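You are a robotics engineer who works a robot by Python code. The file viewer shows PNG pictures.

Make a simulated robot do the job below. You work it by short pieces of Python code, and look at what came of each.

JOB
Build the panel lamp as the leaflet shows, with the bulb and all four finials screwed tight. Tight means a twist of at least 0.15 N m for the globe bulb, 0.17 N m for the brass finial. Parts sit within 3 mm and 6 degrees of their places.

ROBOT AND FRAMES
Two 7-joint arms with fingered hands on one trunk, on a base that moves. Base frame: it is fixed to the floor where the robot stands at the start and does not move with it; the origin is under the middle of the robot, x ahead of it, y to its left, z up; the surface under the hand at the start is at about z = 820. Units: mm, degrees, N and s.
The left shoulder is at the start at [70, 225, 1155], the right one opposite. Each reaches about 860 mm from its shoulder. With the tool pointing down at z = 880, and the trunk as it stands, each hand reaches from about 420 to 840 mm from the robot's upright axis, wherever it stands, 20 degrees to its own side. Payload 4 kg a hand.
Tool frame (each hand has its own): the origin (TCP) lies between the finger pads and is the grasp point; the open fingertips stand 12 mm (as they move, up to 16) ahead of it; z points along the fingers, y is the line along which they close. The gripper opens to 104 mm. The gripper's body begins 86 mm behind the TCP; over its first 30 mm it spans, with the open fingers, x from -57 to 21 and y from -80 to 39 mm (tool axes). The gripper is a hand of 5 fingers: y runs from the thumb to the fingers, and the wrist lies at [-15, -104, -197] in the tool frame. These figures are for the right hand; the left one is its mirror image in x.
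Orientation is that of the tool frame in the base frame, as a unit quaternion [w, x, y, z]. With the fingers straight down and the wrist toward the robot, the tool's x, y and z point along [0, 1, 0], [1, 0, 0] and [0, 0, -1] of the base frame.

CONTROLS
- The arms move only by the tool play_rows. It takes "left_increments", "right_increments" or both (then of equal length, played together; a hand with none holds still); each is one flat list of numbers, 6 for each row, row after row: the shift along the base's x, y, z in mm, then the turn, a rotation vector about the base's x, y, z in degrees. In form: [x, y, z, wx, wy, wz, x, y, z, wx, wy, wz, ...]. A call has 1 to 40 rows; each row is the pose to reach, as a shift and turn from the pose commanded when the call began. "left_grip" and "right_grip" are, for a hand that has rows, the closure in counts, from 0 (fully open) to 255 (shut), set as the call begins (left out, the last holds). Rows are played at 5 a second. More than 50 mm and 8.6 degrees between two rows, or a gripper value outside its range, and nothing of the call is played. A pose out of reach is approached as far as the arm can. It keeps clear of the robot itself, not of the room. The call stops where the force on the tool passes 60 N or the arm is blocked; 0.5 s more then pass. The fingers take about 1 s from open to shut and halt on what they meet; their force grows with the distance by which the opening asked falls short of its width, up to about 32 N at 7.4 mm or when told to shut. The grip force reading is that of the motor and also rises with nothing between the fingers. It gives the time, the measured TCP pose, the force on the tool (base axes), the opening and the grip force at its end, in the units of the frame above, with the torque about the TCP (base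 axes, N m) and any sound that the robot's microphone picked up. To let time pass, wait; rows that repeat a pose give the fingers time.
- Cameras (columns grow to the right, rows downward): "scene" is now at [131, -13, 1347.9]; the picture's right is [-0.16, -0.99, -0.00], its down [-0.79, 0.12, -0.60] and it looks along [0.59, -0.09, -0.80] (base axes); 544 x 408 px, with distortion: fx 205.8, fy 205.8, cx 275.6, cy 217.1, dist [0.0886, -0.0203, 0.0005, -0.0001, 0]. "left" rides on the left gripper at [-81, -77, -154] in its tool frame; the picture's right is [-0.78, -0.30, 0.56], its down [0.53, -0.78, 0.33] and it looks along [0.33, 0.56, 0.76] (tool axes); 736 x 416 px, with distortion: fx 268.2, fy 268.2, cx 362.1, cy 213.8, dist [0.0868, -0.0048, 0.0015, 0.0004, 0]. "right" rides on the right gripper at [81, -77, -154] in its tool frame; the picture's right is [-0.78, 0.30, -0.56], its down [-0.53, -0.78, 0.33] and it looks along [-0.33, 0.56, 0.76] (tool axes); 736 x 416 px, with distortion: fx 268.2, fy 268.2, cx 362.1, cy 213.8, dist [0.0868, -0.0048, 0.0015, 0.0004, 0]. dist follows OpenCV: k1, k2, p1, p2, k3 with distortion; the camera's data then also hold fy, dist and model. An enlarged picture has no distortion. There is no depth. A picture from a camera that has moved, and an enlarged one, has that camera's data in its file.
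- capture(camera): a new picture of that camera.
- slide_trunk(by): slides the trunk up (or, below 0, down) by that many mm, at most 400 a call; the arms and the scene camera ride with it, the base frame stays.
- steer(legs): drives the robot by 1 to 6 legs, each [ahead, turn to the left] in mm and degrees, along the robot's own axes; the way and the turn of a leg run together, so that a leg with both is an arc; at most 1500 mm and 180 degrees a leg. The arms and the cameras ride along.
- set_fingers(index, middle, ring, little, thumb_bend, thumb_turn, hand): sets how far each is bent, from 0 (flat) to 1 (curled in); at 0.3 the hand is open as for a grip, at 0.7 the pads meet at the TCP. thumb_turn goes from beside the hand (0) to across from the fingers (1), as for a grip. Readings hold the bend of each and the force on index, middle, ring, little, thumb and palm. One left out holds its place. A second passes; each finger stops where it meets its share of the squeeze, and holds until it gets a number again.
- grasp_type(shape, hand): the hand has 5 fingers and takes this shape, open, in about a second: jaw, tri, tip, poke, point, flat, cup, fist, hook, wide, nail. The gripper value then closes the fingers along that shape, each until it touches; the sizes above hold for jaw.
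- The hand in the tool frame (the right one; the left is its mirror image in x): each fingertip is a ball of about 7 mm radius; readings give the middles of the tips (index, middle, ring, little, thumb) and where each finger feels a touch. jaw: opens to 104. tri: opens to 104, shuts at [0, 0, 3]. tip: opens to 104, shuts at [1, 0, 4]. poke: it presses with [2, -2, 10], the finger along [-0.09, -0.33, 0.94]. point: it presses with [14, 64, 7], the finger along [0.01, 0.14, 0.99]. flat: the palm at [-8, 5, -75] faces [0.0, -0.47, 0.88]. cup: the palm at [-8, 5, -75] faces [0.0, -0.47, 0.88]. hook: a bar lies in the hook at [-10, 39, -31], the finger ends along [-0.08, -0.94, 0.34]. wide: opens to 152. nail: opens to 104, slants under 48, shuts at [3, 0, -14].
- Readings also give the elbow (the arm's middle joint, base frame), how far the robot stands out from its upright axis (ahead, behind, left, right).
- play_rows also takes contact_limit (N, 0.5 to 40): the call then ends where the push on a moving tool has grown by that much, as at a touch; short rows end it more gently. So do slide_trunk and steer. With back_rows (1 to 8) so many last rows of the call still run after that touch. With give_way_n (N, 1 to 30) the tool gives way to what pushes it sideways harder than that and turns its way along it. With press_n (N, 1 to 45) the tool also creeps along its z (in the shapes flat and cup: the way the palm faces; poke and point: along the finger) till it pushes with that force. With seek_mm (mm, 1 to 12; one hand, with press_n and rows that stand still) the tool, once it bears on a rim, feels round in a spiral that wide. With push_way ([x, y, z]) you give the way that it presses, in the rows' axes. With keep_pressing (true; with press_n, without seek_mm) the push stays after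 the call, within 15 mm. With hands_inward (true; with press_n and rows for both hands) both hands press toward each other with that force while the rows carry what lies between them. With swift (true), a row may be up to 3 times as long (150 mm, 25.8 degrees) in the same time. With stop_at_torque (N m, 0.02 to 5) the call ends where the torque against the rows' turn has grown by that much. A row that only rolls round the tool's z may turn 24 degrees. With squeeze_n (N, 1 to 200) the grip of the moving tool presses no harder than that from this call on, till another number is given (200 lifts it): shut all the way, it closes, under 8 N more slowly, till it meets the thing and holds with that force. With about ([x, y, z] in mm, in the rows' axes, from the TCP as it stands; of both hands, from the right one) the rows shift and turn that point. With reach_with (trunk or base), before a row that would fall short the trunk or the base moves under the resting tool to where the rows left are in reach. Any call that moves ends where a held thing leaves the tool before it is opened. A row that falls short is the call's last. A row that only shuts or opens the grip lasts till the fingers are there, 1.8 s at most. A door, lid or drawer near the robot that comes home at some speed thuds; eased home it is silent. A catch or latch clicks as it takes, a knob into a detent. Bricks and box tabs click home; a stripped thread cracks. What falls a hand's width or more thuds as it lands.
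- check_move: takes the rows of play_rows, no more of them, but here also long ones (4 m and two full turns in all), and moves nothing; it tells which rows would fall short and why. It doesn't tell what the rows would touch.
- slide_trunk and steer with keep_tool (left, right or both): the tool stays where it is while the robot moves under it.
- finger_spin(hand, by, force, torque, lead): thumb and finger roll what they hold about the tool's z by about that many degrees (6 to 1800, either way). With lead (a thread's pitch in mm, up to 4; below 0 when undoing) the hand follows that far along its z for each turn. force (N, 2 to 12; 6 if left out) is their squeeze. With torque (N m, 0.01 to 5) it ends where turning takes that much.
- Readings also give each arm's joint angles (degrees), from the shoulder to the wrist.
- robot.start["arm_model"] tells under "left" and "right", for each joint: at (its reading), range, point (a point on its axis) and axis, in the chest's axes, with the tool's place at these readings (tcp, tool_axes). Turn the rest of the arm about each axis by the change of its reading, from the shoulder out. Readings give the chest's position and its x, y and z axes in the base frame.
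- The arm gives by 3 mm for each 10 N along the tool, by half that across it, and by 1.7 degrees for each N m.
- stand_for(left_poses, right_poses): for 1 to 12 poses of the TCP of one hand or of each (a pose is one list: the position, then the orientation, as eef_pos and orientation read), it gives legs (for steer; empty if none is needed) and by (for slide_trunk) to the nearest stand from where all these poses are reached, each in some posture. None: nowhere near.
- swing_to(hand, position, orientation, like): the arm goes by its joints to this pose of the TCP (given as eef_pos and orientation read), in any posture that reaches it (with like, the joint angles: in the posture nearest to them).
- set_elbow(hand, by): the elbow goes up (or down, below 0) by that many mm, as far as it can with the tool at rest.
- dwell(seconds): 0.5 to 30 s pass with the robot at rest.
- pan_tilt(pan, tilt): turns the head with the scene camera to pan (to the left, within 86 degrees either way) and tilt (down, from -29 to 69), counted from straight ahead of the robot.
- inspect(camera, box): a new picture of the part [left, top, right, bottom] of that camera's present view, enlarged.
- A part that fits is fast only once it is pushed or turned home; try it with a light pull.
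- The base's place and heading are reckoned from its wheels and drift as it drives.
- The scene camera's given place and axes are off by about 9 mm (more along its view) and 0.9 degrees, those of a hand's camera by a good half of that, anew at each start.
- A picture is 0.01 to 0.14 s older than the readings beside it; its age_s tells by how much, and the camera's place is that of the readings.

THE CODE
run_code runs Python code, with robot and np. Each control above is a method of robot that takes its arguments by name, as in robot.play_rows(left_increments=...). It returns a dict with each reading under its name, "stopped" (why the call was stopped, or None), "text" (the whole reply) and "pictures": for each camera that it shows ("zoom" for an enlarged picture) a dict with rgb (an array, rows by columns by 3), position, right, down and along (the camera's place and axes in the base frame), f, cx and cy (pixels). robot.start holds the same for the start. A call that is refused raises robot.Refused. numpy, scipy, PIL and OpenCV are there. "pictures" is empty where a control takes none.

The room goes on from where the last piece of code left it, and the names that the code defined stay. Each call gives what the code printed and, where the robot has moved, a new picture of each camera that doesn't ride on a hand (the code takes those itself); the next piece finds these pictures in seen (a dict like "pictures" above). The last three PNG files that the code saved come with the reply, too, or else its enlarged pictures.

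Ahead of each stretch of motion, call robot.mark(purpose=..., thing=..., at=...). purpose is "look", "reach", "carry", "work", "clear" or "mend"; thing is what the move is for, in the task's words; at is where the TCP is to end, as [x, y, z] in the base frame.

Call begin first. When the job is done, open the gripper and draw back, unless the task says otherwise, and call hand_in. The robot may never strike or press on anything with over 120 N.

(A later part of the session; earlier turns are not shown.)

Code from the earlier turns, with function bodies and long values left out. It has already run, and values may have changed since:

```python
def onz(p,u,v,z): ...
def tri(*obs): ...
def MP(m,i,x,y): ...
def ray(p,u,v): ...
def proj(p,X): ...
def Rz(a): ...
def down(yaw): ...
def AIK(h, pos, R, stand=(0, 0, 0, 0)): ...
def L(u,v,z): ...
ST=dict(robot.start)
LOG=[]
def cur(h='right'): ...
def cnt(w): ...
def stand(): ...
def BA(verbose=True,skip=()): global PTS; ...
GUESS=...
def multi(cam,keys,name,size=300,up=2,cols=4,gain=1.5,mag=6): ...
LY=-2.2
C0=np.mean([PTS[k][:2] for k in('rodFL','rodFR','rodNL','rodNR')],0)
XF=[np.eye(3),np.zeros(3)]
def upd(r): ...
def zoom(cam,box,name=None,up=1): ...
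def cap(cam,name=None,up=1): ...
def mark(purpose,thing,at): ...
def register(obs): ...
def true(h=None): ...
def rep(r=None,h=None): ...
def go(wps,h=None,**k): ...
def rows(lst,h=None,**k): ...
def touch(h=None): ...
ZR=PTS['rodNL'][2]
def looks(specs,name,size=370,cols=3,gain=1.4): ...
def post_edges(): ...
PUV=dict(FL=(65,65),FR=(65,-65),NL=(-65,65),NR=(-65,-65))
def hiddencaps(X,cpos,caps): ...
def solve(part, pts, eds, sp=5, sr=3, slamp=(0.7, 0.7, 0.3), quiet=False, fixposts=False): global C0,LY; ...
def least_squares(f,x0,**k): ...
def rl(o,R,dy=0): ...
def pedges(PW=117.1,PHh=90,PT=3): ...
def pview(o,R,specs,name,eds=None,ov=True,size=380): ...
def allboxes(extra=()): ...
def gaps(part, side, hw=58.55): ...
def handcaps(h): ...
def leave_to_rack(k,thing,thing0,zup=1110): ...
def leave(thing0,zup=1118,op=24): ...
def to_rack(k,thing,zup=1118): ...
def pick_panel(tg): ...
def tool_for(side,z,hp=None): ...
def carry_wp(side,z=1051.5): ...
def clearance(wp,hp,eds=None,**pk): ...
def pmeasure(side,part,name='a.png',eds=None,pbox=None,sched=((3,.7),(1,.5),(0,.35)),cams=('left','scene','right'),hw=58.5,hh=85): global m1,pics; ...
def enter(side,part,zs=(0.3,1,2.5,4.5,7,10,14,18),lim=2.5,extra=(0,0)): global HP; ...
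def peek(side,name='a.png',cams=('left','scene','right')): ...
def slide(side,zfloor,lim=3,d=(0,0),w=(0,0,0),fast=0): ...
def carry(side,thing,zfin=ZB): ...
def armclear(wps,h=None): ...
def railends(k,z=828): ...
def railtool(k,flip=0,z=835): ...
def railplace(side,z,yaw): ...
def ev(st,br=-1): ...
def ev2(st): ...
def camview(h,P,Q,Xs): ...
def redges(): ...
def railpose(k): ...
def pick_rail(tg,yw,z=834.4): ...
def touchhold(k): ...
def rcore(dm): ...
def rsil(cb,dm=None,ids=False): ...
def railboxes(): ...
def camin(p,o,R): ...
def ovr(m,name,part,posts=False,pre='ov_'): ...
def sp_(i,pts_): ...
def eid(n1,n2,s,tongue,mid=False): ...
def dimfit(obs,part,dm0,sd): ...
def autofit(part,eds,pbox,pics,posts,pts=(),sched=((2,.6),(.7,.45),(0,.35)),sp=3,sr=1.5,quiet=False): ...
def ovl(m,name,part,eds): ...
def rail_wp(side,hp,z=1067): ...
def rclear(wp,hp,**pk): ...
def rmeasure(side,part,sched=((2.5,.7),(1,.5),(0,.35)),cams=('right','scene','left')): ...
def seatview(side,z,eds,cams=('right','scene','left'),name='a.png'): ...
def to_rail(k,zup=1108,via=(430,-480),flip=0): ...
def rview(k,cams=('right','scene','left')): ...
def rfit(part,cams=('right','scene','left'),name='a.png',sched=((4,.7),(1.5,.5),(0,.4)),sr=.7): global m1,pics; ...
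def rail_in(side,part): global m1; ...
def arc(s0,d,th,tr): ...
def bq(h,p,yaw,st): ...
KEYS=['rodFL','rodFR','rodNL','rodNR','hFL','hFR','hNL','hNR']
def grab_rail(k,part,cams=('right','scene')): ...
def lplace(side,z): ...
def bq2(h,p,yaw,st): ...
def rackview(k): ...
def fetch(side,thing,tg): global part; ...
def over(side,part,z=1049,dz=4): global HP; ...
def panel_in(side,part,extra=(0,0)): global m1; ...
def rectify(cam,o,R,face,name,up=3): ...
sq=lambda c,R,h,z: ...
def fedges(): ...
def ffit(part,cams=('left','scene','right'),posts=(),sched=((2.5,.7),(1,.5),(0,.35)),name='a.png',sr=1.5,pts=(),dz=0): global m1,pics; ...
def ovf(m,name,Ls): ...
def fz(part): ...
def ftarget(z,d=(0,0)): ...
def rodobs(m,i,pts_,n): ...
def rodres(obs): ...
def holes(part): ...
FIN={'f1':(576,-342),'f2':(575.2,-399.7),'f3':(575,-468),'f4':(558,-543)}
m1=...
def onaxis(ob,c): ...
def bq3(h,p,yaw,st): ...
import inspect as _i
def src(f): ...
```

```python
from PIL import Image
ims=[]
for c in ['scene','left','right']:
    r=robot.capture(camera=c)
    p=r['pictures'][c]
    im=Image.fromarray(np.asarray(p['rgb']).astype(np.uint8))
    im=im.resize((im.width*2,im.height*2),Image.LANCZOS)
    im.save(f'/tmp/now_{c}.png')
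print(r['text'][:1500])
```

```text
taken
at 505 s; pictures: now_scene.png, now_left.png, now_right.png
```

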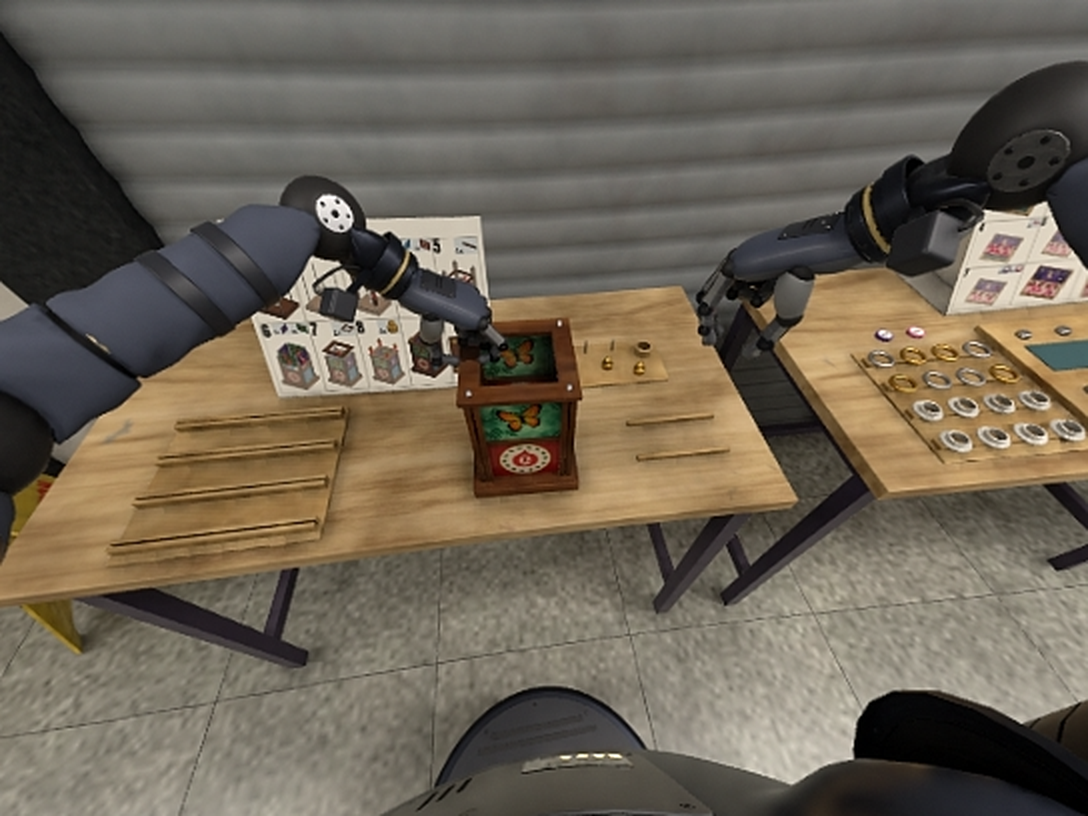

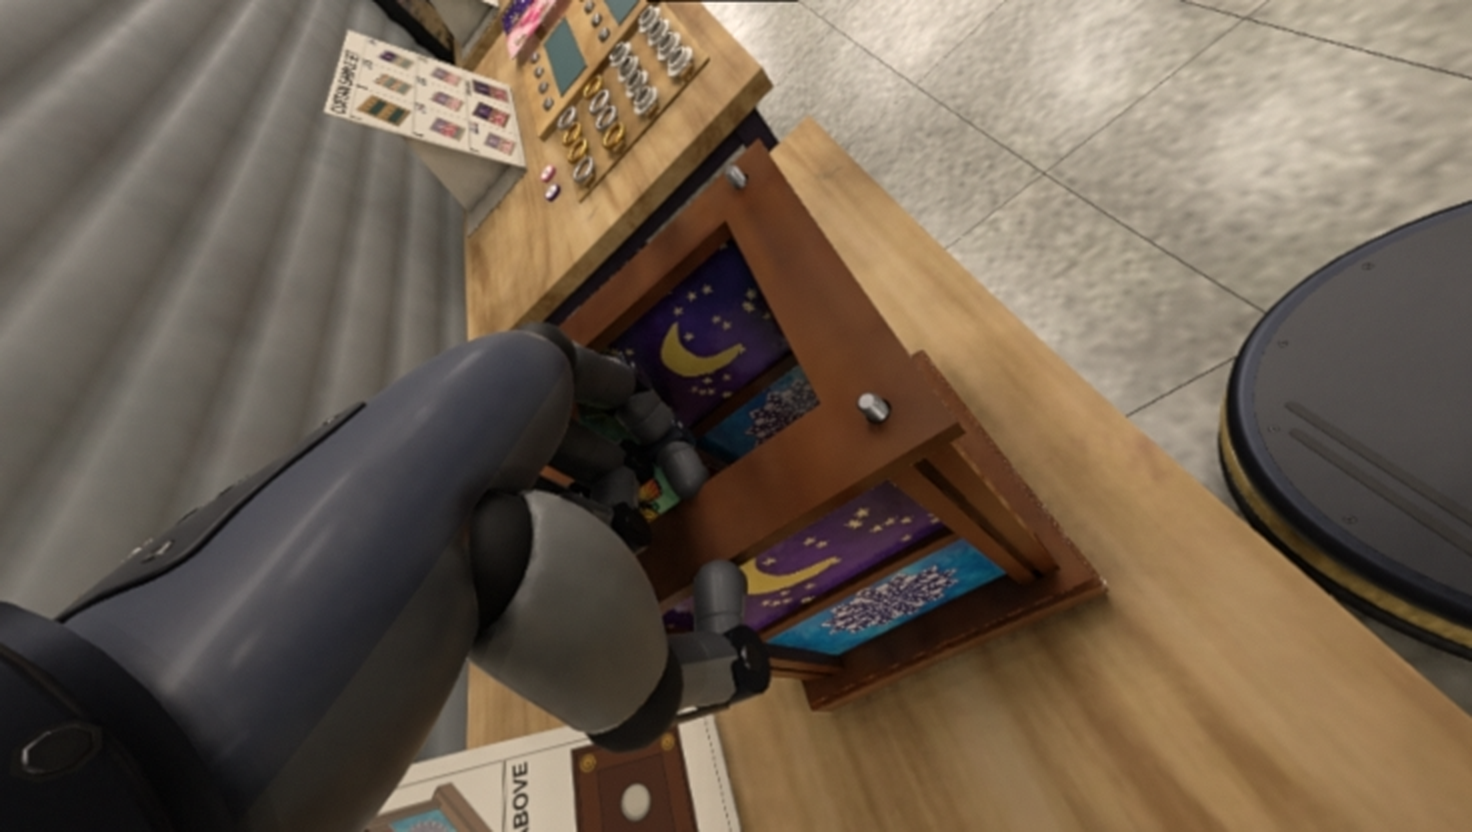

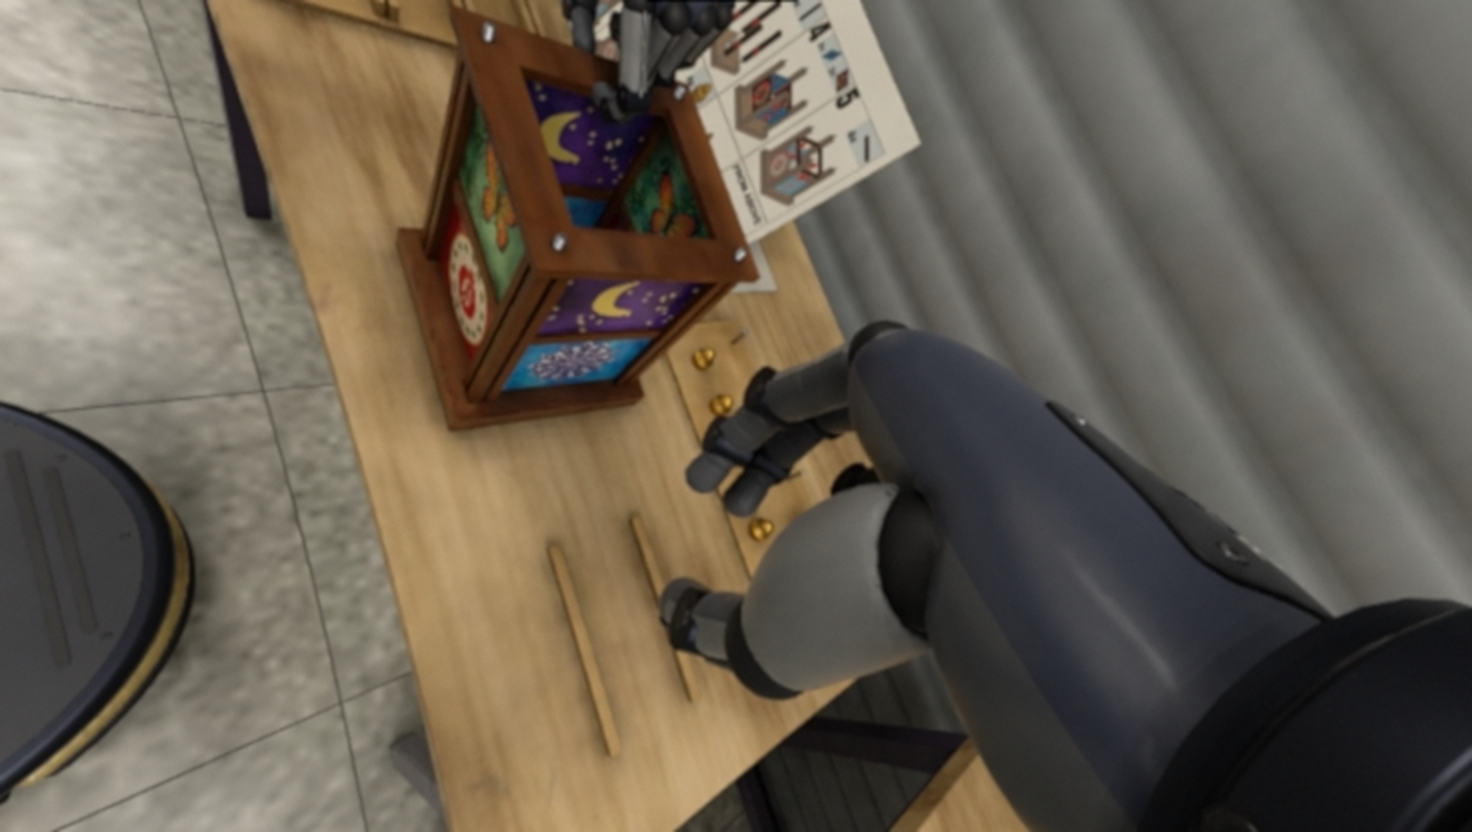

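```python
st0=stand(); print(st0)
st1=(st0[0]+108,st0[1]-1,st0[2],st0[3]-64)
rods=[L(*PUV[n],ZR) for n in PUV]; print(dict(zip(PUV,np.round(rods,1).tolist())))
pts_=rods+[r_+[0,0,25] for r_ in rods]
res=[]
for x in range(300,481,30):
  for y in (-70,-45,-20,5):
    for z in (1000,1040,1080,1120):
      for yaw in (-105,-90,-75,-60,-45):
        P=np.array([x,y,z],float); Q=down(yaw); ok,d=camview('left',P,Q,pts_)
        if ok.all():
            c=P+Q@[-81,-77,-154]; el=[np.degrees(np.arcsin((c[2]-r_[2])/np.linalg.norm(c-r_))) for r_ in rods]
            mg=bq3('left',P,yaw,st1)
            res.append((x,y,z,yaw,mg,d[:4].max().round(),np.round(el).tolist()))
res=[r_ for r_ in res if r_[4]>=15]
for r_ in sorted(res,key=lambda r_:r_[5]+4*np.mean(r_[6]))[:30]: print(r_)
```

```text
(np.float64(-166.86235270181496), np.float64(-238.93189570547796), np.float64(-0.5239597386501675), np.float64(105.00000000000023))
{'FL': [464.6, -219.8, 1060.8], 'FR': [455.7, -349.5, 1060.8], 'NL': [334.9, -210.9, 1060.8], 'NR': [326.0, -340.6, 1060.8]}
at 505 s; pictures: none, as the robot has not moved
```

```python
res=[]
for x in range(270,541,30):
  for y in (-70,-45,-20,5):
    for z in (1000,1040,1080,1120,1160):
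      for yaw in (-120,-105,-90,-75,-60,-45,-30,-15):
        P=np.array([x,y,z],float); Q=down(yaw); ok,d=camview('left',P,Q,pts_)
        if ok[:4].all():
            c=P+Q@[-81,-77,-154]; el=[np.degrees(np.arcsin((c[2]-r_[2])/np.linalg.norm(c-r_))) for r_ in rods]
            mg=bq3('left',P,yaw,st1)
            res.append((x,y,z,yaw,mg,int(ok.sum()),d[:4].max().round(),np.round(el).tolist()))
print(len(res))
for r_ in sorted([r_ for r_ in res if r_[4]>=5],key=lambda r_:r_[6]+4*np.mean(r_[7]))[:40]: print(r_)
print(ST['left_joint angles'])
for r_ in sorted(res,key=lambda r_:r_[6]+4*np.mean(r_[7]))[:15]: print(r_)
```

```text
56
(450, -70, 1120, -90, 38, 7, np.float64(424.0), [41.0, 30.0, 44.0, 31.0])
(330, -70, 1120, -60, 13, 7, np.float64(440.0), [35.0, 29.0, 47.0, 34.0])
(390, -70, 1160, -30, 19, 6, np.float64(394.0), [49.0, 40.0, 64.0, 46.0])
(360, -70, 1160, -30, 14, 6, np.float64(408.0), [46.0, 38.0, 62.0, 45.0])
(540, -70, 1120, -120, 13, 8, np.float64(471.0), [39.0, 29.0, 35.0, 27.0])
(390, -70, 1160, -45, 23, 7, np.float64(415.0), [47.0, 38.0, 59.0, 43.0])
(480, -20, 1120, -105, 24, 7, np.float64(477.0), [36.0, 27.0, 35.0, 27.0])
(420, -20, 1120, -90, 34, 7, np.float64(474.0), [35.0, 27.0, 39.0, 28.0])
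(450, -70, 1160, -75, 41, 7, np.float64(431.0), [47.0, 36.0, 52.0, 38.0])
(330, -70, 1160, -30, 9, 6, np.float64(424.0), [43.0, 37.0, 58.0, 44.0])
(480, -70, 1160, -90, 32, 7, np.float64(441.0), [47.0, 35.0, 48.0, 35.0])
(360, -70, 1160, -45, 18, 7, np.float64(429.0), [44.0, 36.0, 57.0, 42.0])
(390, -70, 1160, -60, 28, 7, np.float64(434.0), [45.0, 36.0, 55.0, 40.0])
(420, -70, 1160, -75, 40, 7, np.float64(439.0), [46.0, 35.0, 52.0, 38.0])
(450, -70, 1160, -90, 34, 8, np.float64(446.0), [46.0, 35.0, 49.0, 36.0])
(480, -70, 1160, -105, 26, 7, np.float64(455.0), [45.0, 34.0, 45.0, 34.0])
(540, -45, 1120, -120, 10, 8, np.float64(491.0), [37.0, 27.0, 33.0, 26.0])
(330, -70, 1160, -45, 13, 7, np.float64(444.0), [41.0, 35.0, 54.0, 41.0])
(480, 5, 1120, -105, 23, 7, np.float64(499.0), [33.0, 25.0, 33.0, 25.0])
(360, -70, 1160, -60, 22, 8, np.float64(446.0), [42.0, 35.0, 54.0, 40.0])
(480, -45, 1160, -90, 31, 7, np.float64(461.0), [44.0, 33.0, 45.0, 34.0])
(510, -70, 1160, -105, 23, 8, np.float64(462.0), [46.0, 34.0, 44.0, 33.0])
(420, -45, 1160, -75, 40, 7, np.float64(458.0), [43.0, 34.0, 49.0, 36.0])
(450, -45, 1160, -90, 33, 8, np.float64(466.0), [43.0, 33.0, 46.0, 34.0])
(300, -70, 1160, -45, 8, 8, np.float64(461.0), [39.0, 33.0, 52.0, 40.0])
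(360, -45, 1160, -60, 23, 7, np.float64(464.0), [41.0, 33.0, 50.0, 37.0])
(540, -70, 1160, -105, 19, 7, np.float64(471.0), [46.0, 34.0, 42.0, 32.0])
(390, -45, 1160, -75, 35, 8, np.float64(468.0), [41.0, 33.0, 49.0, 36.0])
(540, -20, 1120, -120, 9, 8, np.float64(512.0), [35.0, 26.0, 32.0, 25.0])
(510, -45, 1160, -105, 22, 8, np.float64(482.0), [43.0, 32.0, 42.0, 32.0])
(300, -45, 1160, -45, 8, 7, np.float64(476.0), [38.0, 32.0, 49.0, 38.0])
(450, -20, 1160, -90, 31, 7, np.float64(487.0), [41.0, 31.0, 43.0, 32.0])
(330, -45, 1160, -60, 18, 7, np.float64(478.0), [39.0, 32.0, 49.0, 37.0])
(390, -20, 1160, -75, 36, 7, np.float64(487.0), [40.0, 31.0, 46.0, 34.0])
(540, -70, 1160, -120, 8, 8, np.float64(490.0), [44.0, 33.0, 40.0, 31.0])
(300, -45, 1160, -60, 13, 8, np.float64(493.0), [37.0, 31.0, 47.0, 36.0])
(330, -20, 1160, -60, 19, 7, np.float64(495.0), [37.0, 31.0, 46.0, 35.0])
(510, -20, 1160, -105, 20, 7, np.float64(503.0), [41.0, 31.0, 39.0, 30.0])
(540, 5, 1120, -120, 5, 8, np.float64(533.0), [32.0, 25.0, 30.0, 24.0])
(450, 5, 1160, -90, 29, 7, np.float64(508.0), [39.0, 30.0, 41.0, 31.0])
[77.8, 26.7, -75.1, 76.9, 106.0, -68.4, -50.2]
(450, -70, 1120, -90, 38, 7, np.float64(424.0), [41.0, 30.0, 44.0, 31.0])
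(330, -70, 1120, -60, 13, 7, np.float64(440.0), [35.0, 29.0, 47.0, 34.0])
(390, -70, 1160, -30, 19, 6, np.float64(394.0), [49.0, 40.0, 64.0, 46.0])
(360, -70, 1160, -30, 14, 6, np.float64(408.0), [46.0, 38.0, 62.0, 45.0])
(540, -70, 1120, -120, 13, 8, np.float64(471.0), [39.0, 29.0, 35.0, 27.0])
(390, -70, 1160, -45, 23, 7, np.float64(415.0), [47.0, 38.0, 59.0, 43.0])
(480, -20, 1120, -105, 24, 7, np.float64(477.0), [36.0, 27.0, 35.0, 27.0])
(420, -20, 1120, -90, 34, 7, np.float64(474.0), [35.0, 27.0, 39.0, 28.0])
(450, -70, 1160, -75, 41, 7, np.float64(431.0), [47.0, 36.0, 52.0, 38.0])
(330, -70, 1160, -30, 9, 6, np.float64(424.0), [43.0, 37.0, 58.0, 44.0])
(480, -70, 1160, -90, 32, 7, np.float64(441.0), [47.0, 35.0, 48.0, 35.0])
(360, -70, 1160, -45, 18, 7, np.float64(429.0), [44.0, 36.0, 57.0, 42.0])
(390, -70, 1160, -60, 28, 7, np.float64(434.0), [45.0, 36.0, 55.0, 40.0])
(420, -70, 1160, -75, 40, 7, np.float64(439.0), [46.0, 35.0, 52.0, 38.0])
(450, -70, 1160, -90, 34, 8, np.float64(446.0), [46.0, 35.0, 49.0, 36.0])
at 505 s; pictures: none, as the robot has not moved
```

```python
HAND='left'
P,Q=true()
PK=np.array([332,-58,1174.])
mark('clear','top frame',PK)
rows([[0,0,0]]*3,grip=cnt(42)); touch()
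P,Q=true()
go([(P+[0,0,55],Q),(P+[-10,30,100],Q),(PK,down(-90))],blend=30)
print(ST['left_joint angles'], stand())
```

```text
t=507.2 stop=None pos=[ 400.7  -216.36 1039.5 ] ypr=[-94.5   -3.02  -0.78] F=[0.5, 0.7, 0.1] T=[-0.01, 0.01, 0.01] open=41.9 gf=0.0 ff=[0.0, 0.0, 0.0, 0.0, 0.0, 0.0] q=[78, 27, -75, 77, 106, -68, -50] chest=1259.6000000000001
   > left joints allow a turn about the tool's z of: [110.0, -220.0]
['left_fingertips: [[-1.2, 27.6, -14.3], [9.0, -4.2, -47.7], [25.0, -7.6, -55.0], [36.1, -8.2, -61.4], [-0.8, -29.6, -15.4]]']
t=509.4 stop=None pos=[ 331.18  -55.72 1176.3 ] ypr=[-89.91   0.11  -0.  ] F=[-0.1, 0.6, 0.2] T=[-0.01, 0.03, 0.0] open=42.2 gf=0.1 ff=[0.0, 0.0, 0.0, 0.0, 0.1, 0.1] q=[86, 52, -66, 96, 116, -85, -42] chest=1263.8000000000002
   > left joints allow a turn about the tool's z of: [130.0, -220.0]
[86.4, 51.8, -65.7, 95.9, 115.5, -84.6, -42.0] (np.float64(-168.24243153580255), np.float64(-237.01737685940213), np.float64(-0.5296893076442495), np.float64(109.20000000000027))
at 509 s; pictures: scene
```

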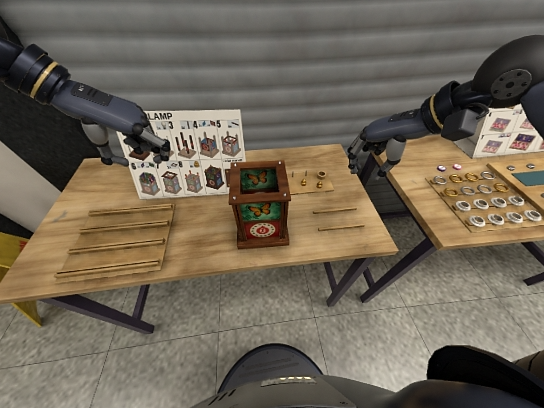

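```python
HAND='right'
fr=(L(-0.3,-0.6,1046.5),Rz(-4.38))
fr=ffit(fr,cams=('left','scene','right'))
```

```text
lamp [ 395.27 -280.2 ] -3.93 posts {'FL': [-0.0, -0.0, -0.0], 'FR': [0.0, 0.0, -0.0], 'NL': [0.0, -0.0, 0.0], 'NR': [-0.0, -0.0, -0.1]} 
 views [('left', [0.39, 0.09, -0.09, -0.15, 0.05, 0.06]), ('right', [-0.66, -1.05, -1.0, 0.08, 0.01, -0.0]), ('scene', [0.02, 0.06, 0.07, 0.0, -0.0, 0.0])]
 edges {('left', 'part'): (552, 0.06), ('right', 'part'): (657, 0.07), ('scene', 'part'): (1093, 0.15)}
frame [ 394.94 -280.78 1046.44] [ 0.   -0.06 -4.42] hold [ 98.76 234.3   95.33]
part in lamp [  -0.29   -0.6  1046.44] rot [ 0.   -0.06 -0.48]
at 509 s; pictures: a.png, ov_a.png
```

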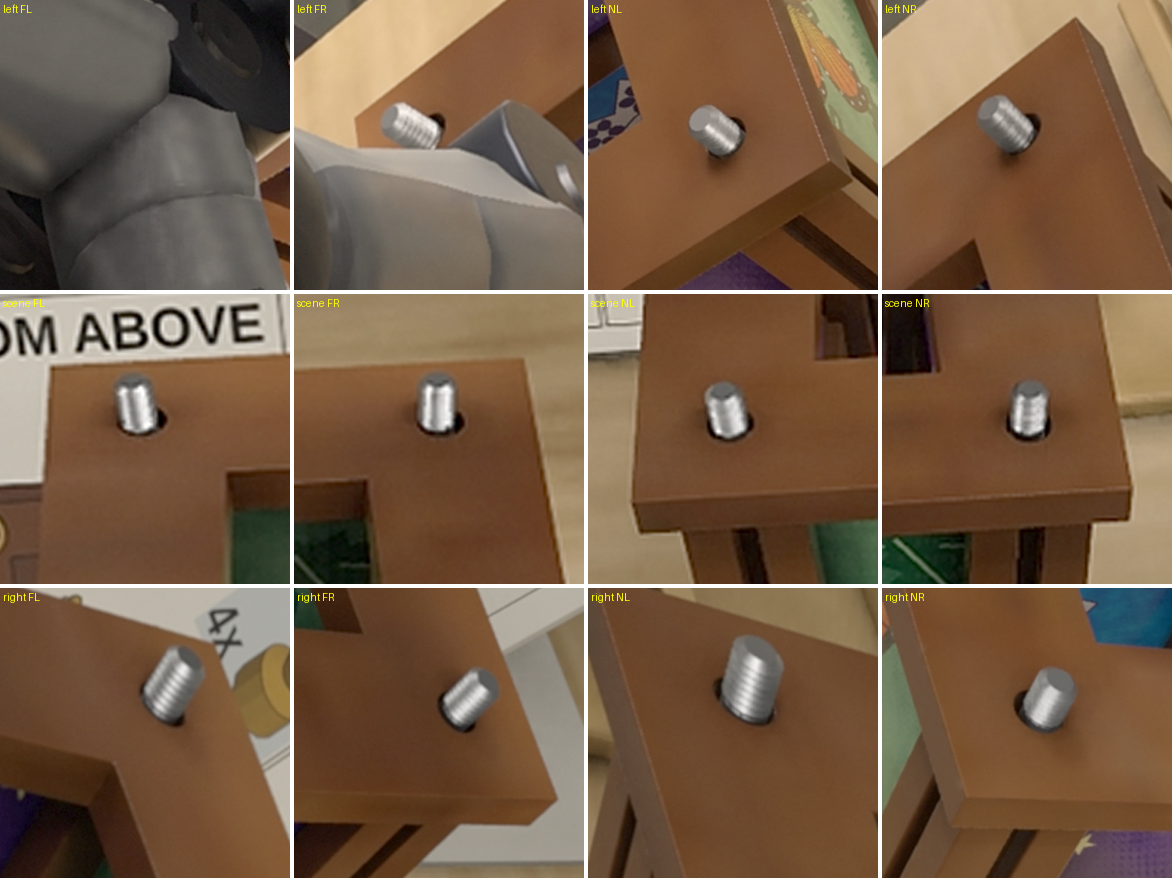

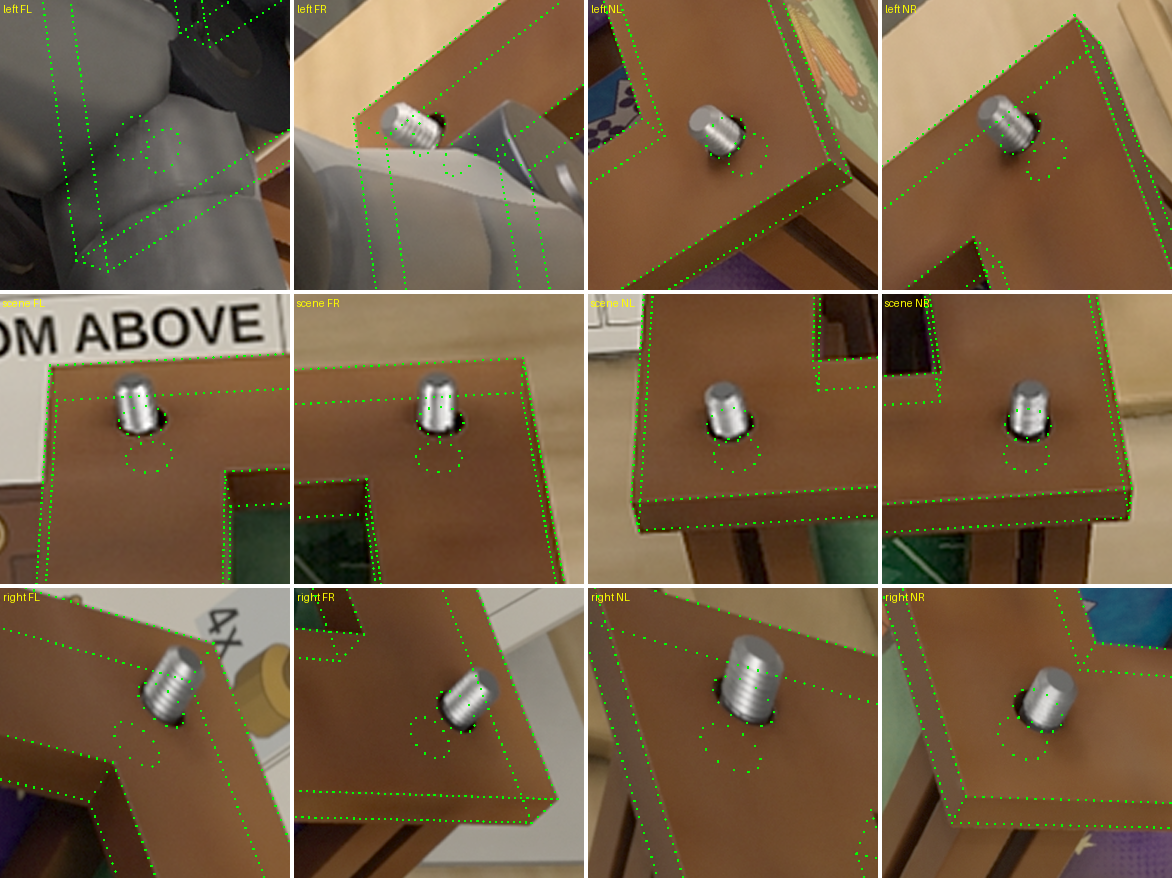

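```python
ob={'FL':[MP(m1,4,133,381),MP(m1,8,186,659)],
    'FR':[MP(m1,1,392,117),MP(m1,5,437,380),MP(m1,9,485,682)],
    'NL':[MP(m1,2,703,119),MP(m1,6,722,390),MP(m1,10,749,649)],
    'NR':[MP(m1,3,992,109),MP(m1,7,1030,388),MP(m1,11,1055,682)]}
RT={}
for n in ob:
    X,e=tri(*ob[n]); RT[n]=X; print(n,X.round(2),e,'model',L(*PUV[n],ZR).round(2), PTS.get('rod'+n))
FIN['f3']=(580,-482)
specs=[(c,np.array([*FIN[k],840.]),2.5) for c in('right','left','scene') for k in FIN]
m2=looks(specs,'b.png',size=290,cols=4)
```

```text
FL [ 464.59 -220.64 1061.23] [0.2, 0.2] model [ 464.57 -219.81 1060.8 ] [ 464.57 -219.81 1060.8 ]
FR [ 455.41 -350.09 1060.81] [0.2, 0.3, 0.1] model [ 455.66 -349.5  1060.8 ] [ 455.66 -349.5  1060.8 ]
NL [ 334.87 -210.71 1060.8 ] [0.2, 0.7, 0.7] model [ 334.88 -210.89 1060.8 ] [ 334.88 -210.89 1060.8 ]
NR [ 325.68 -340.57 1060.59] [0.3, 0.6, 0.4] model [ 325.96 -340.59 1060.8 ] [ 325.96 -340.59 1060.8 ]
at 509 s; pictures: b.png
```

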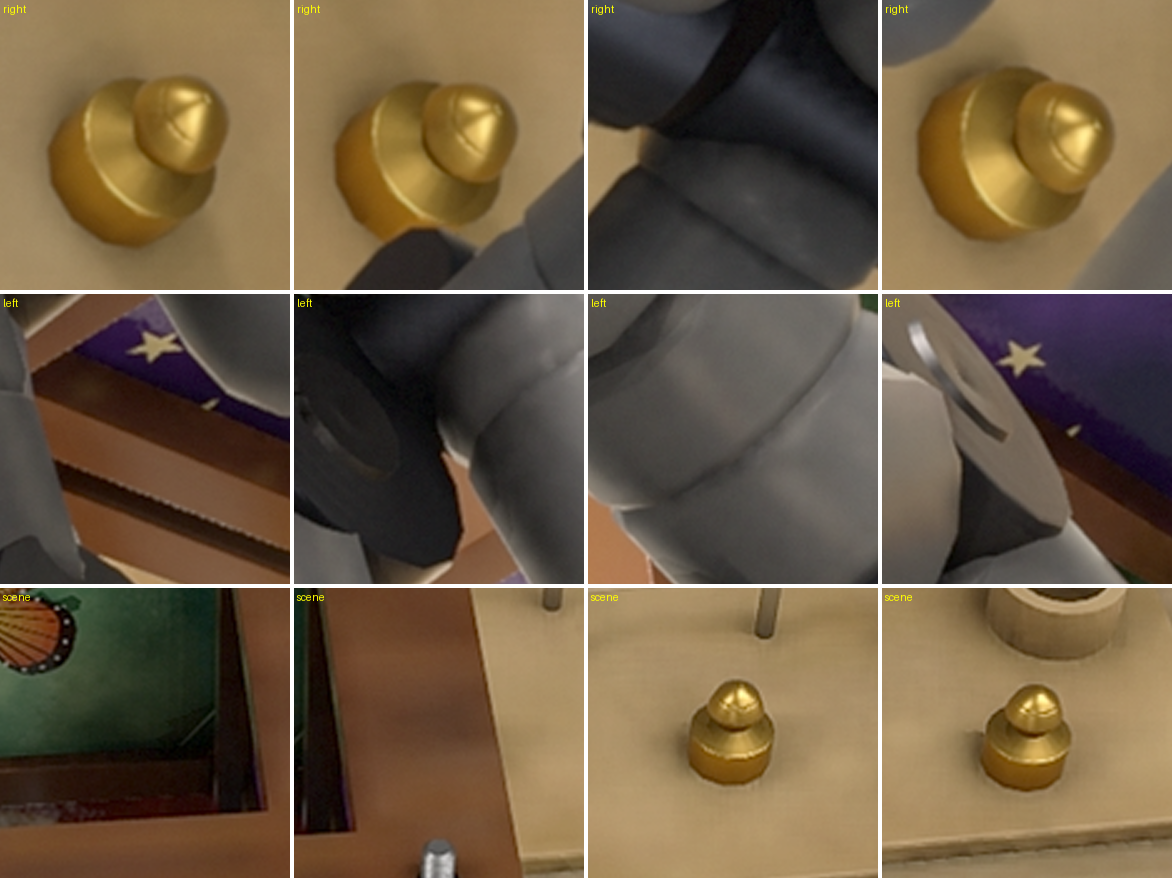

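```python
for n in PUV: PTS['rod'+n]=np.r_[RT[n][:2],1060.8]
HAND='right'
mark('reach','brass finial',[*FIN['f1'],840])
r=upd(robot.steer(legs=[[108,0]])); rep(r)
r=upd(robot.slide_trunk(by=-68)); rep(r)
print(stand(), cur('left')[0])
m1=multi('scene',['rodFL','rodFR','rodNL','rodNR'],'a.png',size=290,up=3)
```

```text
t=511.2 stop=None pos=[ 393.42 -511.8  1141.6 ] ypr=[41.86 -0.08 -0.46] F=[-0.5, 0.5, 0.3] T=[0.0, -0.06, 0.01] open=26.0 gf=0.1 ff=[0.1, 0.0, 0.2, 0.1, 0.0, 0.0] q=[80, 78, -64, 121, 95, -67, 1] chest=1263.9000000000003
t=512.6 stop=None pos=[ 395.21 -512.82 1072.4 ] ypr=[41.86  0.07 -0.41] F=[-0.3, -0.9, -1.2] T=[-0.01, 0.03, 0.0] open=26.0 gf=0.0 ff=[0.0, 0.0, 0.1, 0.0, 0.0, 0.0] q=[80, 78, -65, 121, 95, -67, 1] chest=1197.6000000000001
(np.float64(-59.537916125354045), np.float64(-237.1527628984009), np.float64(-0.5125006052456492), np.float64(43.00000000000023)) [ 438.64  -60.05 1108.8 ]
at 513 s; pictures: scene, a.png
```

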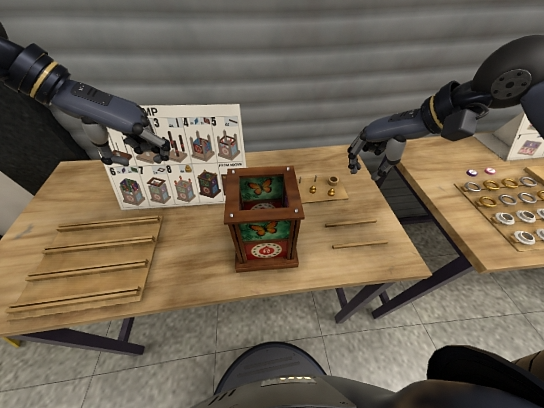

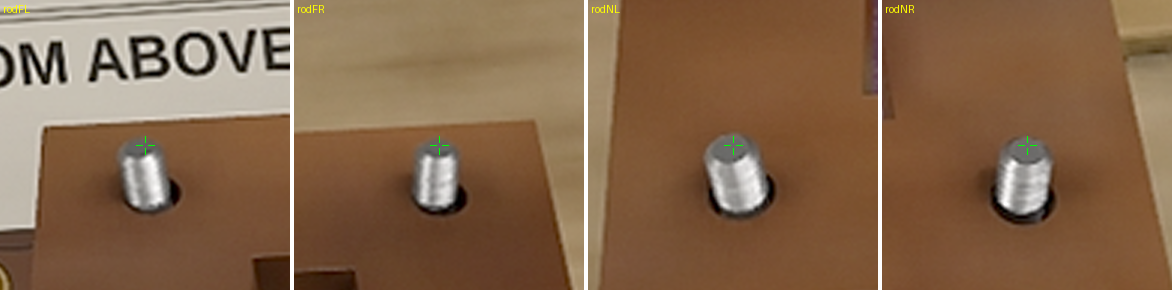

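```python
register([('rodFL',MP(m1,0,140,149)),('rodFR',MP(m1,1,436,149)),('rodNL',MP(m1,2,730,148)),('rodNR',MP(m1,3,1027,150))])
fr=ffit(fr,cams=('left','scene','right'))
specs=[(c,np.array([*FIN[k],840.]),2.0 if c=='right' else 3.5) for c in('right','scene') for k in FIN]
m2=looks(specs,'b.png',size=290,cols=4)
```

```text
drift [ 0.97  0.08 -0.07] res [0.17 0.13 0.26 0.22]
lamp [ 395.27 -280.2 ] -3.93 posts {'FL': [-0.0, -0.0, -0.0], 'FR': [0.0, 0.0, -0.0], 'NL': [0.0, -0.0, 0.0], 'NR': [-0.0, -0.0, -0.0]} 
 views [('left', [-0.13, 0.55, -0.42, -0.07, 0.01, 0.01]), ('right', [-0.2, -0.01, 0.38, 0.01, -0.03, 0.02]), ('scene', [0.02, -0.03, 0.0, 0.0, 0.0, -0.0])]
 edges {('left', 'part'): (678, 0.06), ('right', 'part'): (295, 0.07), ('scene', 'part'): (774, 0.12)}
frame [ 394.09 -280.8  1046.69] [ 0.1  -0.07 -4.46] hold [172.65 153.68  26.52]
part in lamp [  -1.13   -0.68 1046.69] rot [ 0.1  -0.07 -0.53]
at 513 s; pictures: a.png, ov_a.png, b.png
```

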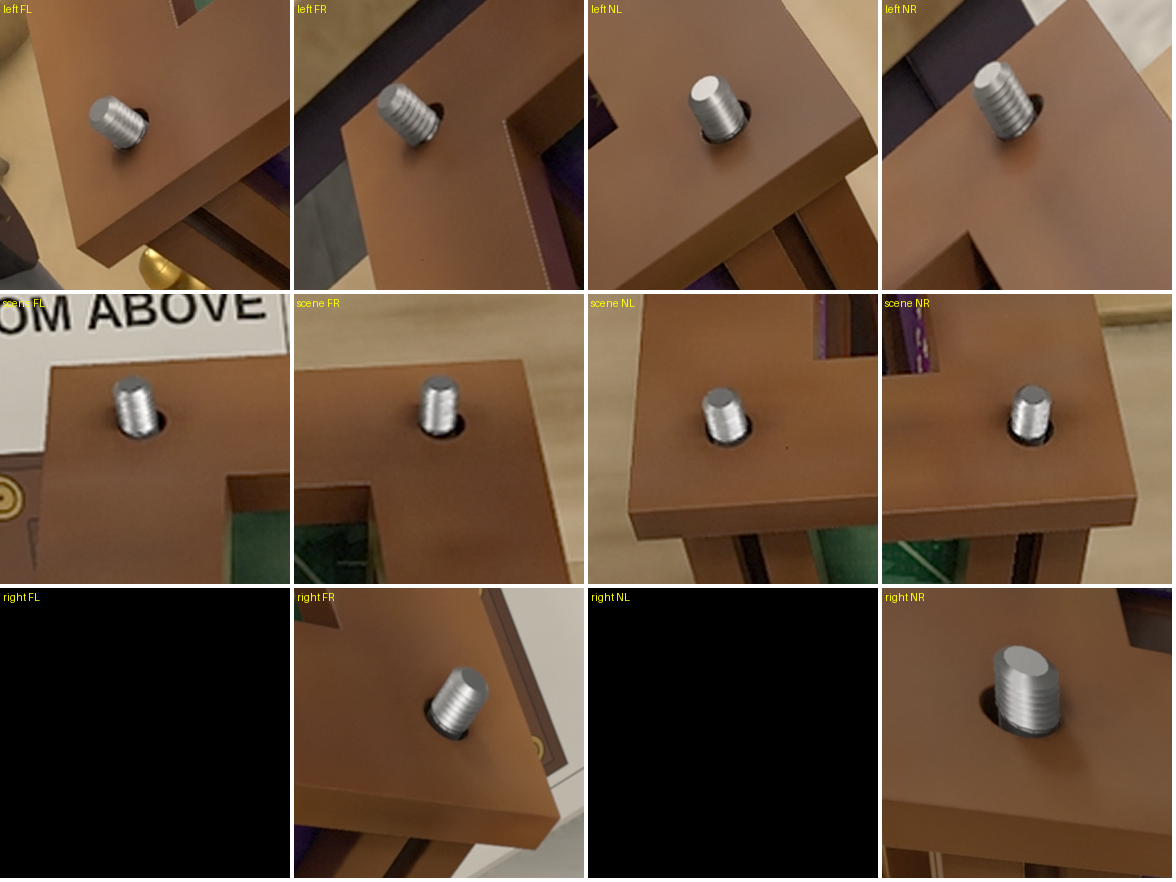

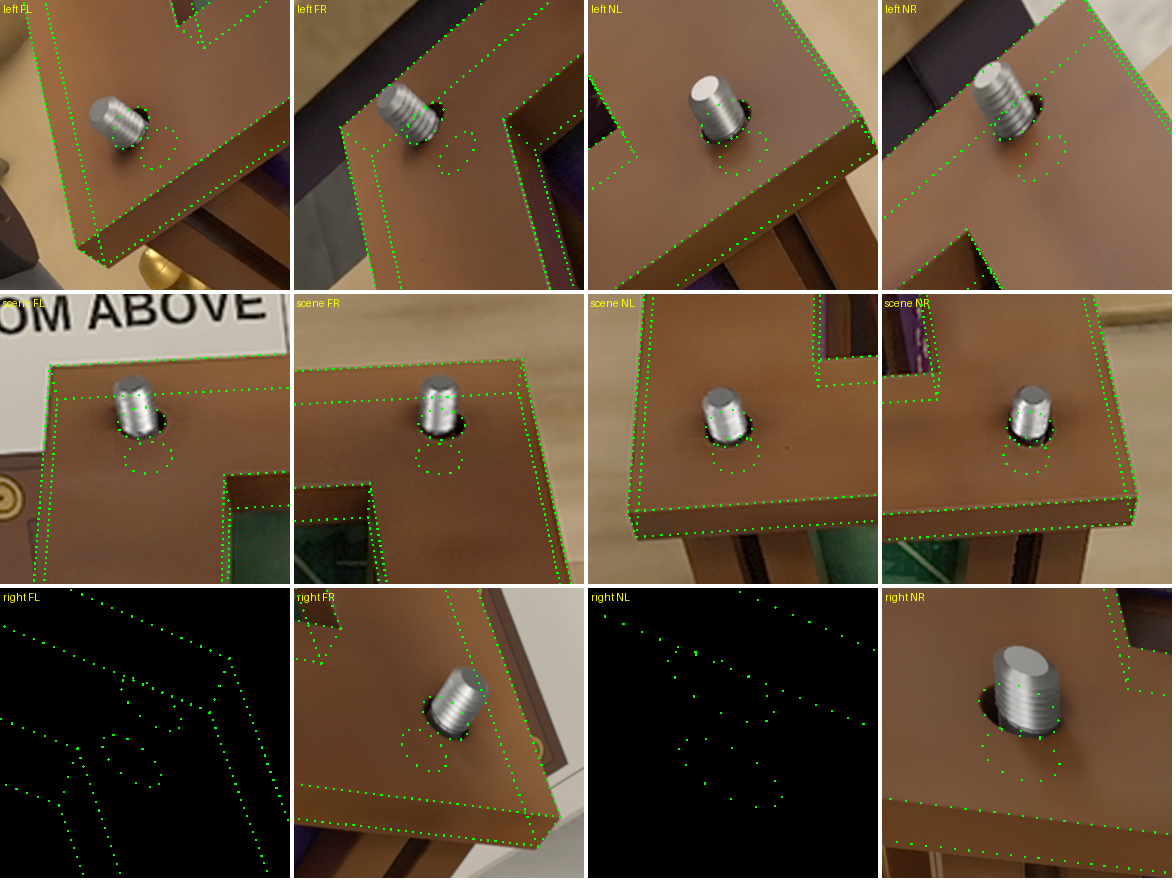

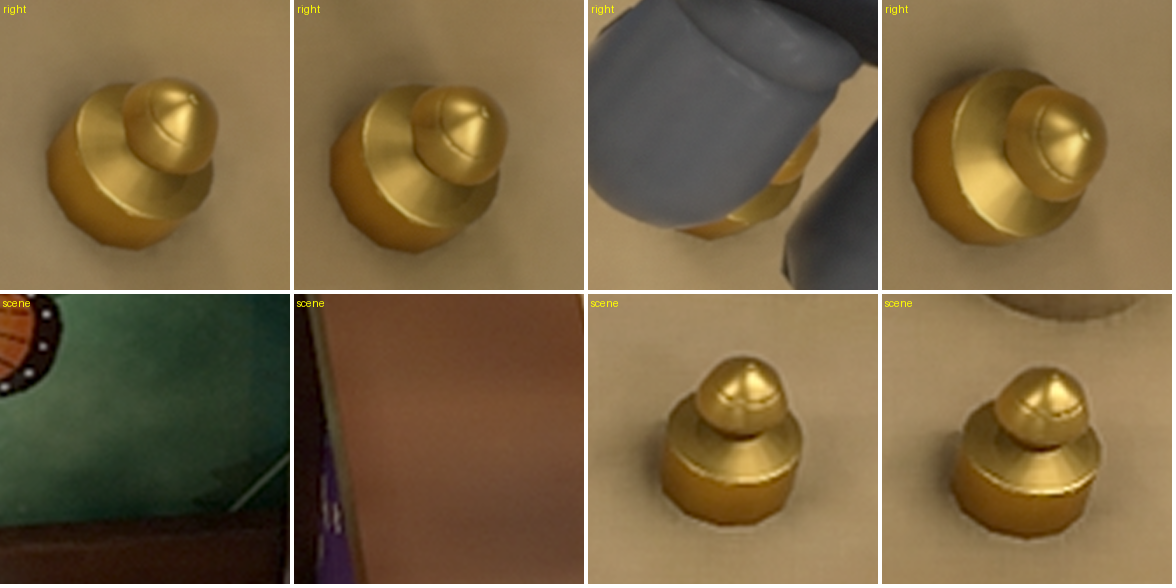

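```python
ob={'FL':[MP(m1,0,101,110),MP(m1,4,131,383)],
    'FR':[MP(m1,1,391,97),MP(m1,5,440,383),MP(m1,9,473,680)],
    'NL':[MP(m1,2,705,88),MP(m1,6,720,398)],
    'NR':[MP(m1,3,988,72),MP(m1,7,1032,395),MP(m1,11,1026,660)]}
for n in ob:
    X,e=tri(*ob[n]); print(n,X.round(2),e,'before',RT[n].round(2)); RT[n]=X
def ringres(o,R,r,z,ob):
    a,d=ray(*ob); a=R.T@(a-o); d=R.T@d; X=a+d*(z-a[2])/d[2]; rho=np.linalg.norm(X[:2]); e=X[:2]/rho
    t=np.array([-e[1],e[0],0]); n=np.cross(d,t); n/=np.linalg.norm(n); return (rho-r)*abs(n[:2]@e)
FO={'f1':dict(ap=[MP(m2,0,196,98)],top=[MP(m2,0,*q) for q in[(79,125),(87,162),(112,196),(160,218),(205,200),(213,175),(95,92)]],bot=[MP(m2,0,*q) for q in[(47,165),(62,212),(100,243),(135,249)]]),
'f2':dict(ap=[MP(m2,1,485,112)],top=[MP(m2,1,*q) for q in[(363,130),(372,170),(400,207),(445,227),(488,208),(385,92)]],bot=[MP(m2,1,*q) for q in[(331,170),(347,215),(380,243),(415,252)]]),
'f3':dict(ap=[MP(m2,6,747,365)],top=[MP(m2,6,*q) for q in[(667,440),(690,472),(735,483),(780,472),(802,442)]],bot=[MP(m2,6,*q) for q in[(662,480),(690,515),(730,525),(770,517),(795,490)]]),
'f4':dict(ap=[MP(m2,3,1086,133),MP(m2,7,1050,375)],top=[MP(m2,3,*q) for q in[(954,140),(962,185),(990,225),(1030,237),(1075,208),(975,90),(1015,69)]]+[MP(m2,7,*q) for q in[(963,440),(985,478),(1030,492),(1075,484),(1101,452)]],bot=[MP(m2,3,*q) for q in[(912,150),(925,205),(955,235),(985,244)]]+[MP(m2,7,*q) for q in[(951,480),(975,522),(1025,538),(1065,530),(1093,503)]])}
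def f(x):
    zb,r0,r1,h1,H=x[8:]; out=[]
    for i,k in enumerate(FO):
        o=np.r_[x[2*i:2*i+2],zb]
        for ob_ in FO[k]['ap']:
            a,d=ray(*ob_); out+=list(np.cross(o+[0,0,H]-a,d))
        out+=[ringres(o,np.eye(3),r1,h1,q) for q in FO[k]['top']]+[ringres(o,np.eye(3),r0,0,q) for q in FO[k]['bot']]
    return np.array(out)
s=least_squares(f,np.r_[np.array([FIN[k] for k in FO]).ravel(),829,11.3,11.3,10,27.5]); print(s.x.round(2),np.abs(s.fun).max(),np.abs(s.fun).mean())
```

```text
FL [ 464.34 -220.49 1061.25] [0.3, 0.3] before [ 464.59 -220.64 1061.23]
FR [ 454.64 -350.11 1060.92] [0.5, 0.3, 0.2] before [ 455.41 -350.09 1060.81]
NL [ 334.52 -210.75 1061.25] [0.0, 0.0] before [ 334.87 -210.71 1060.8 ]
NR [ 324.91 -340.42 1061.2 ] [0.3, 0.1, 0.2] before [ 325.68 -340.57 1060.59]
[ 576.22 -342.66  573.75 -400.7   581.39 -482.67  556.55 -544.36  829.37   12.02   11.65   10.27   26.66] 0.9559352490412457 0.20777084818617564
at 513 s; pictures: none, as the robot has not moved
```

```python
for i,k in enumerate(FO): FIN[k]=tuple(s.x[2*i:2*i+2].round(2))
ZB=829.4
print([ (l['t'],l.get('right_shape'),l.get('right_opening'),l.get('right_fingertips')) for l in LOG if l.get('right_shape')=='tip' and 'right_fingertips' in l][:400:12])
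f=cap('scene'); 
u,v=proj(f,np.array([600,-470,845.])); p=zoom('scene',[int(u-45),int(v-34),int(u+45),int(v+34)]); Image.fromarray(p['rgb'].astype(np.uint8)).resize((1088,816),Image.LANCZOS).save('a.png'); pS=p
f=cap('right'); 
u,v=proj(f,np.array([610,-400,845.])); p=zoom('right',[int(u-130),int(v-74),int(u+130),int(v+74)]); Image.fromarray(p['rgb'].astype(np.uint8)).resize((1472,832),Image.LANCZOS).save('b.png'); pR=p
print(pS['rgb'].shape,pR['rgb'].shape)
print({k:v for k,v in {**GUESS,**PTS}.items() if 'peg' in k.lower() or 'cup' in k.lower()})
```

```text
[(2.4, 'tip', 99.1, [[0.0, 57.9, 2.6], [-9.6, -3.3, -46.2], [-24.8, -6.6, -51.2], [-36.9, -8.1, -56.5], [0.2, -59.2, 2.1]]), (88.4, 'tip', 59.8, [[0.6, 37.8, 4.3], [-9.4, -4.2, -48.1], [-25.1, -7.7, -55.3], [-35.6, -8.2, -61.8], [-0.3, -38.9, 2.7]]), (114.1, 'tip', 37.7, [[-0.3, 24.5, 3.7], [-9.6, -4.6, -46.9], [-24.8, -7.2, -54.9], [-36.5, -7.8, -61.3], [-0.3, -26.0, 2.4]]), (141.6, 'tip', 14.2, [[2.4, 8.8, 3.1], [-9.1, -2.3, -57.5], [-24.9, -5.2, -64.4], [-37.2, -5.0, -70.1], [1.1, -14.1, 2.6]]), (163.6, 'tip', 6.1, [[0.9, 9.1, 4.0], [-8.1, -2.7, -58.7], [-24.8, -3.7, -65.3], [-36.7, -5.4, -69.9], [-0.2, -12.1, 3.1]]), (195.4, 'tip', 40.4, [[-0.3, 26.1, 4.1], [-9.0, -4.2, -49.2], [-25.4, -6.9, -54.8], [-36.6, -7.8, -61.5], [1.0, -26.8, 2.4]]), (233.5, 'tip', 40.4, [[-0.3, 26.1, 4.1], [-9.0, -4.2, -49.2], [-25.4, -6.9, -54.8], [-36.6, -7.8, -61.5], [1.0, -26.8, 2.4]]), (273.7, 'tip', 40.4, [[-0.3, 26.1, 4.1], [-9.0, -4.2, -49.2], [-25.4, -6.9, -54.8], [-37.4, -8.3, -61.6], [1.0, -26.8, 2.4]])]
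(410, 544, 3) (416, 736, 3)
{}
at 513 s; pictures: a.png, b.png
```

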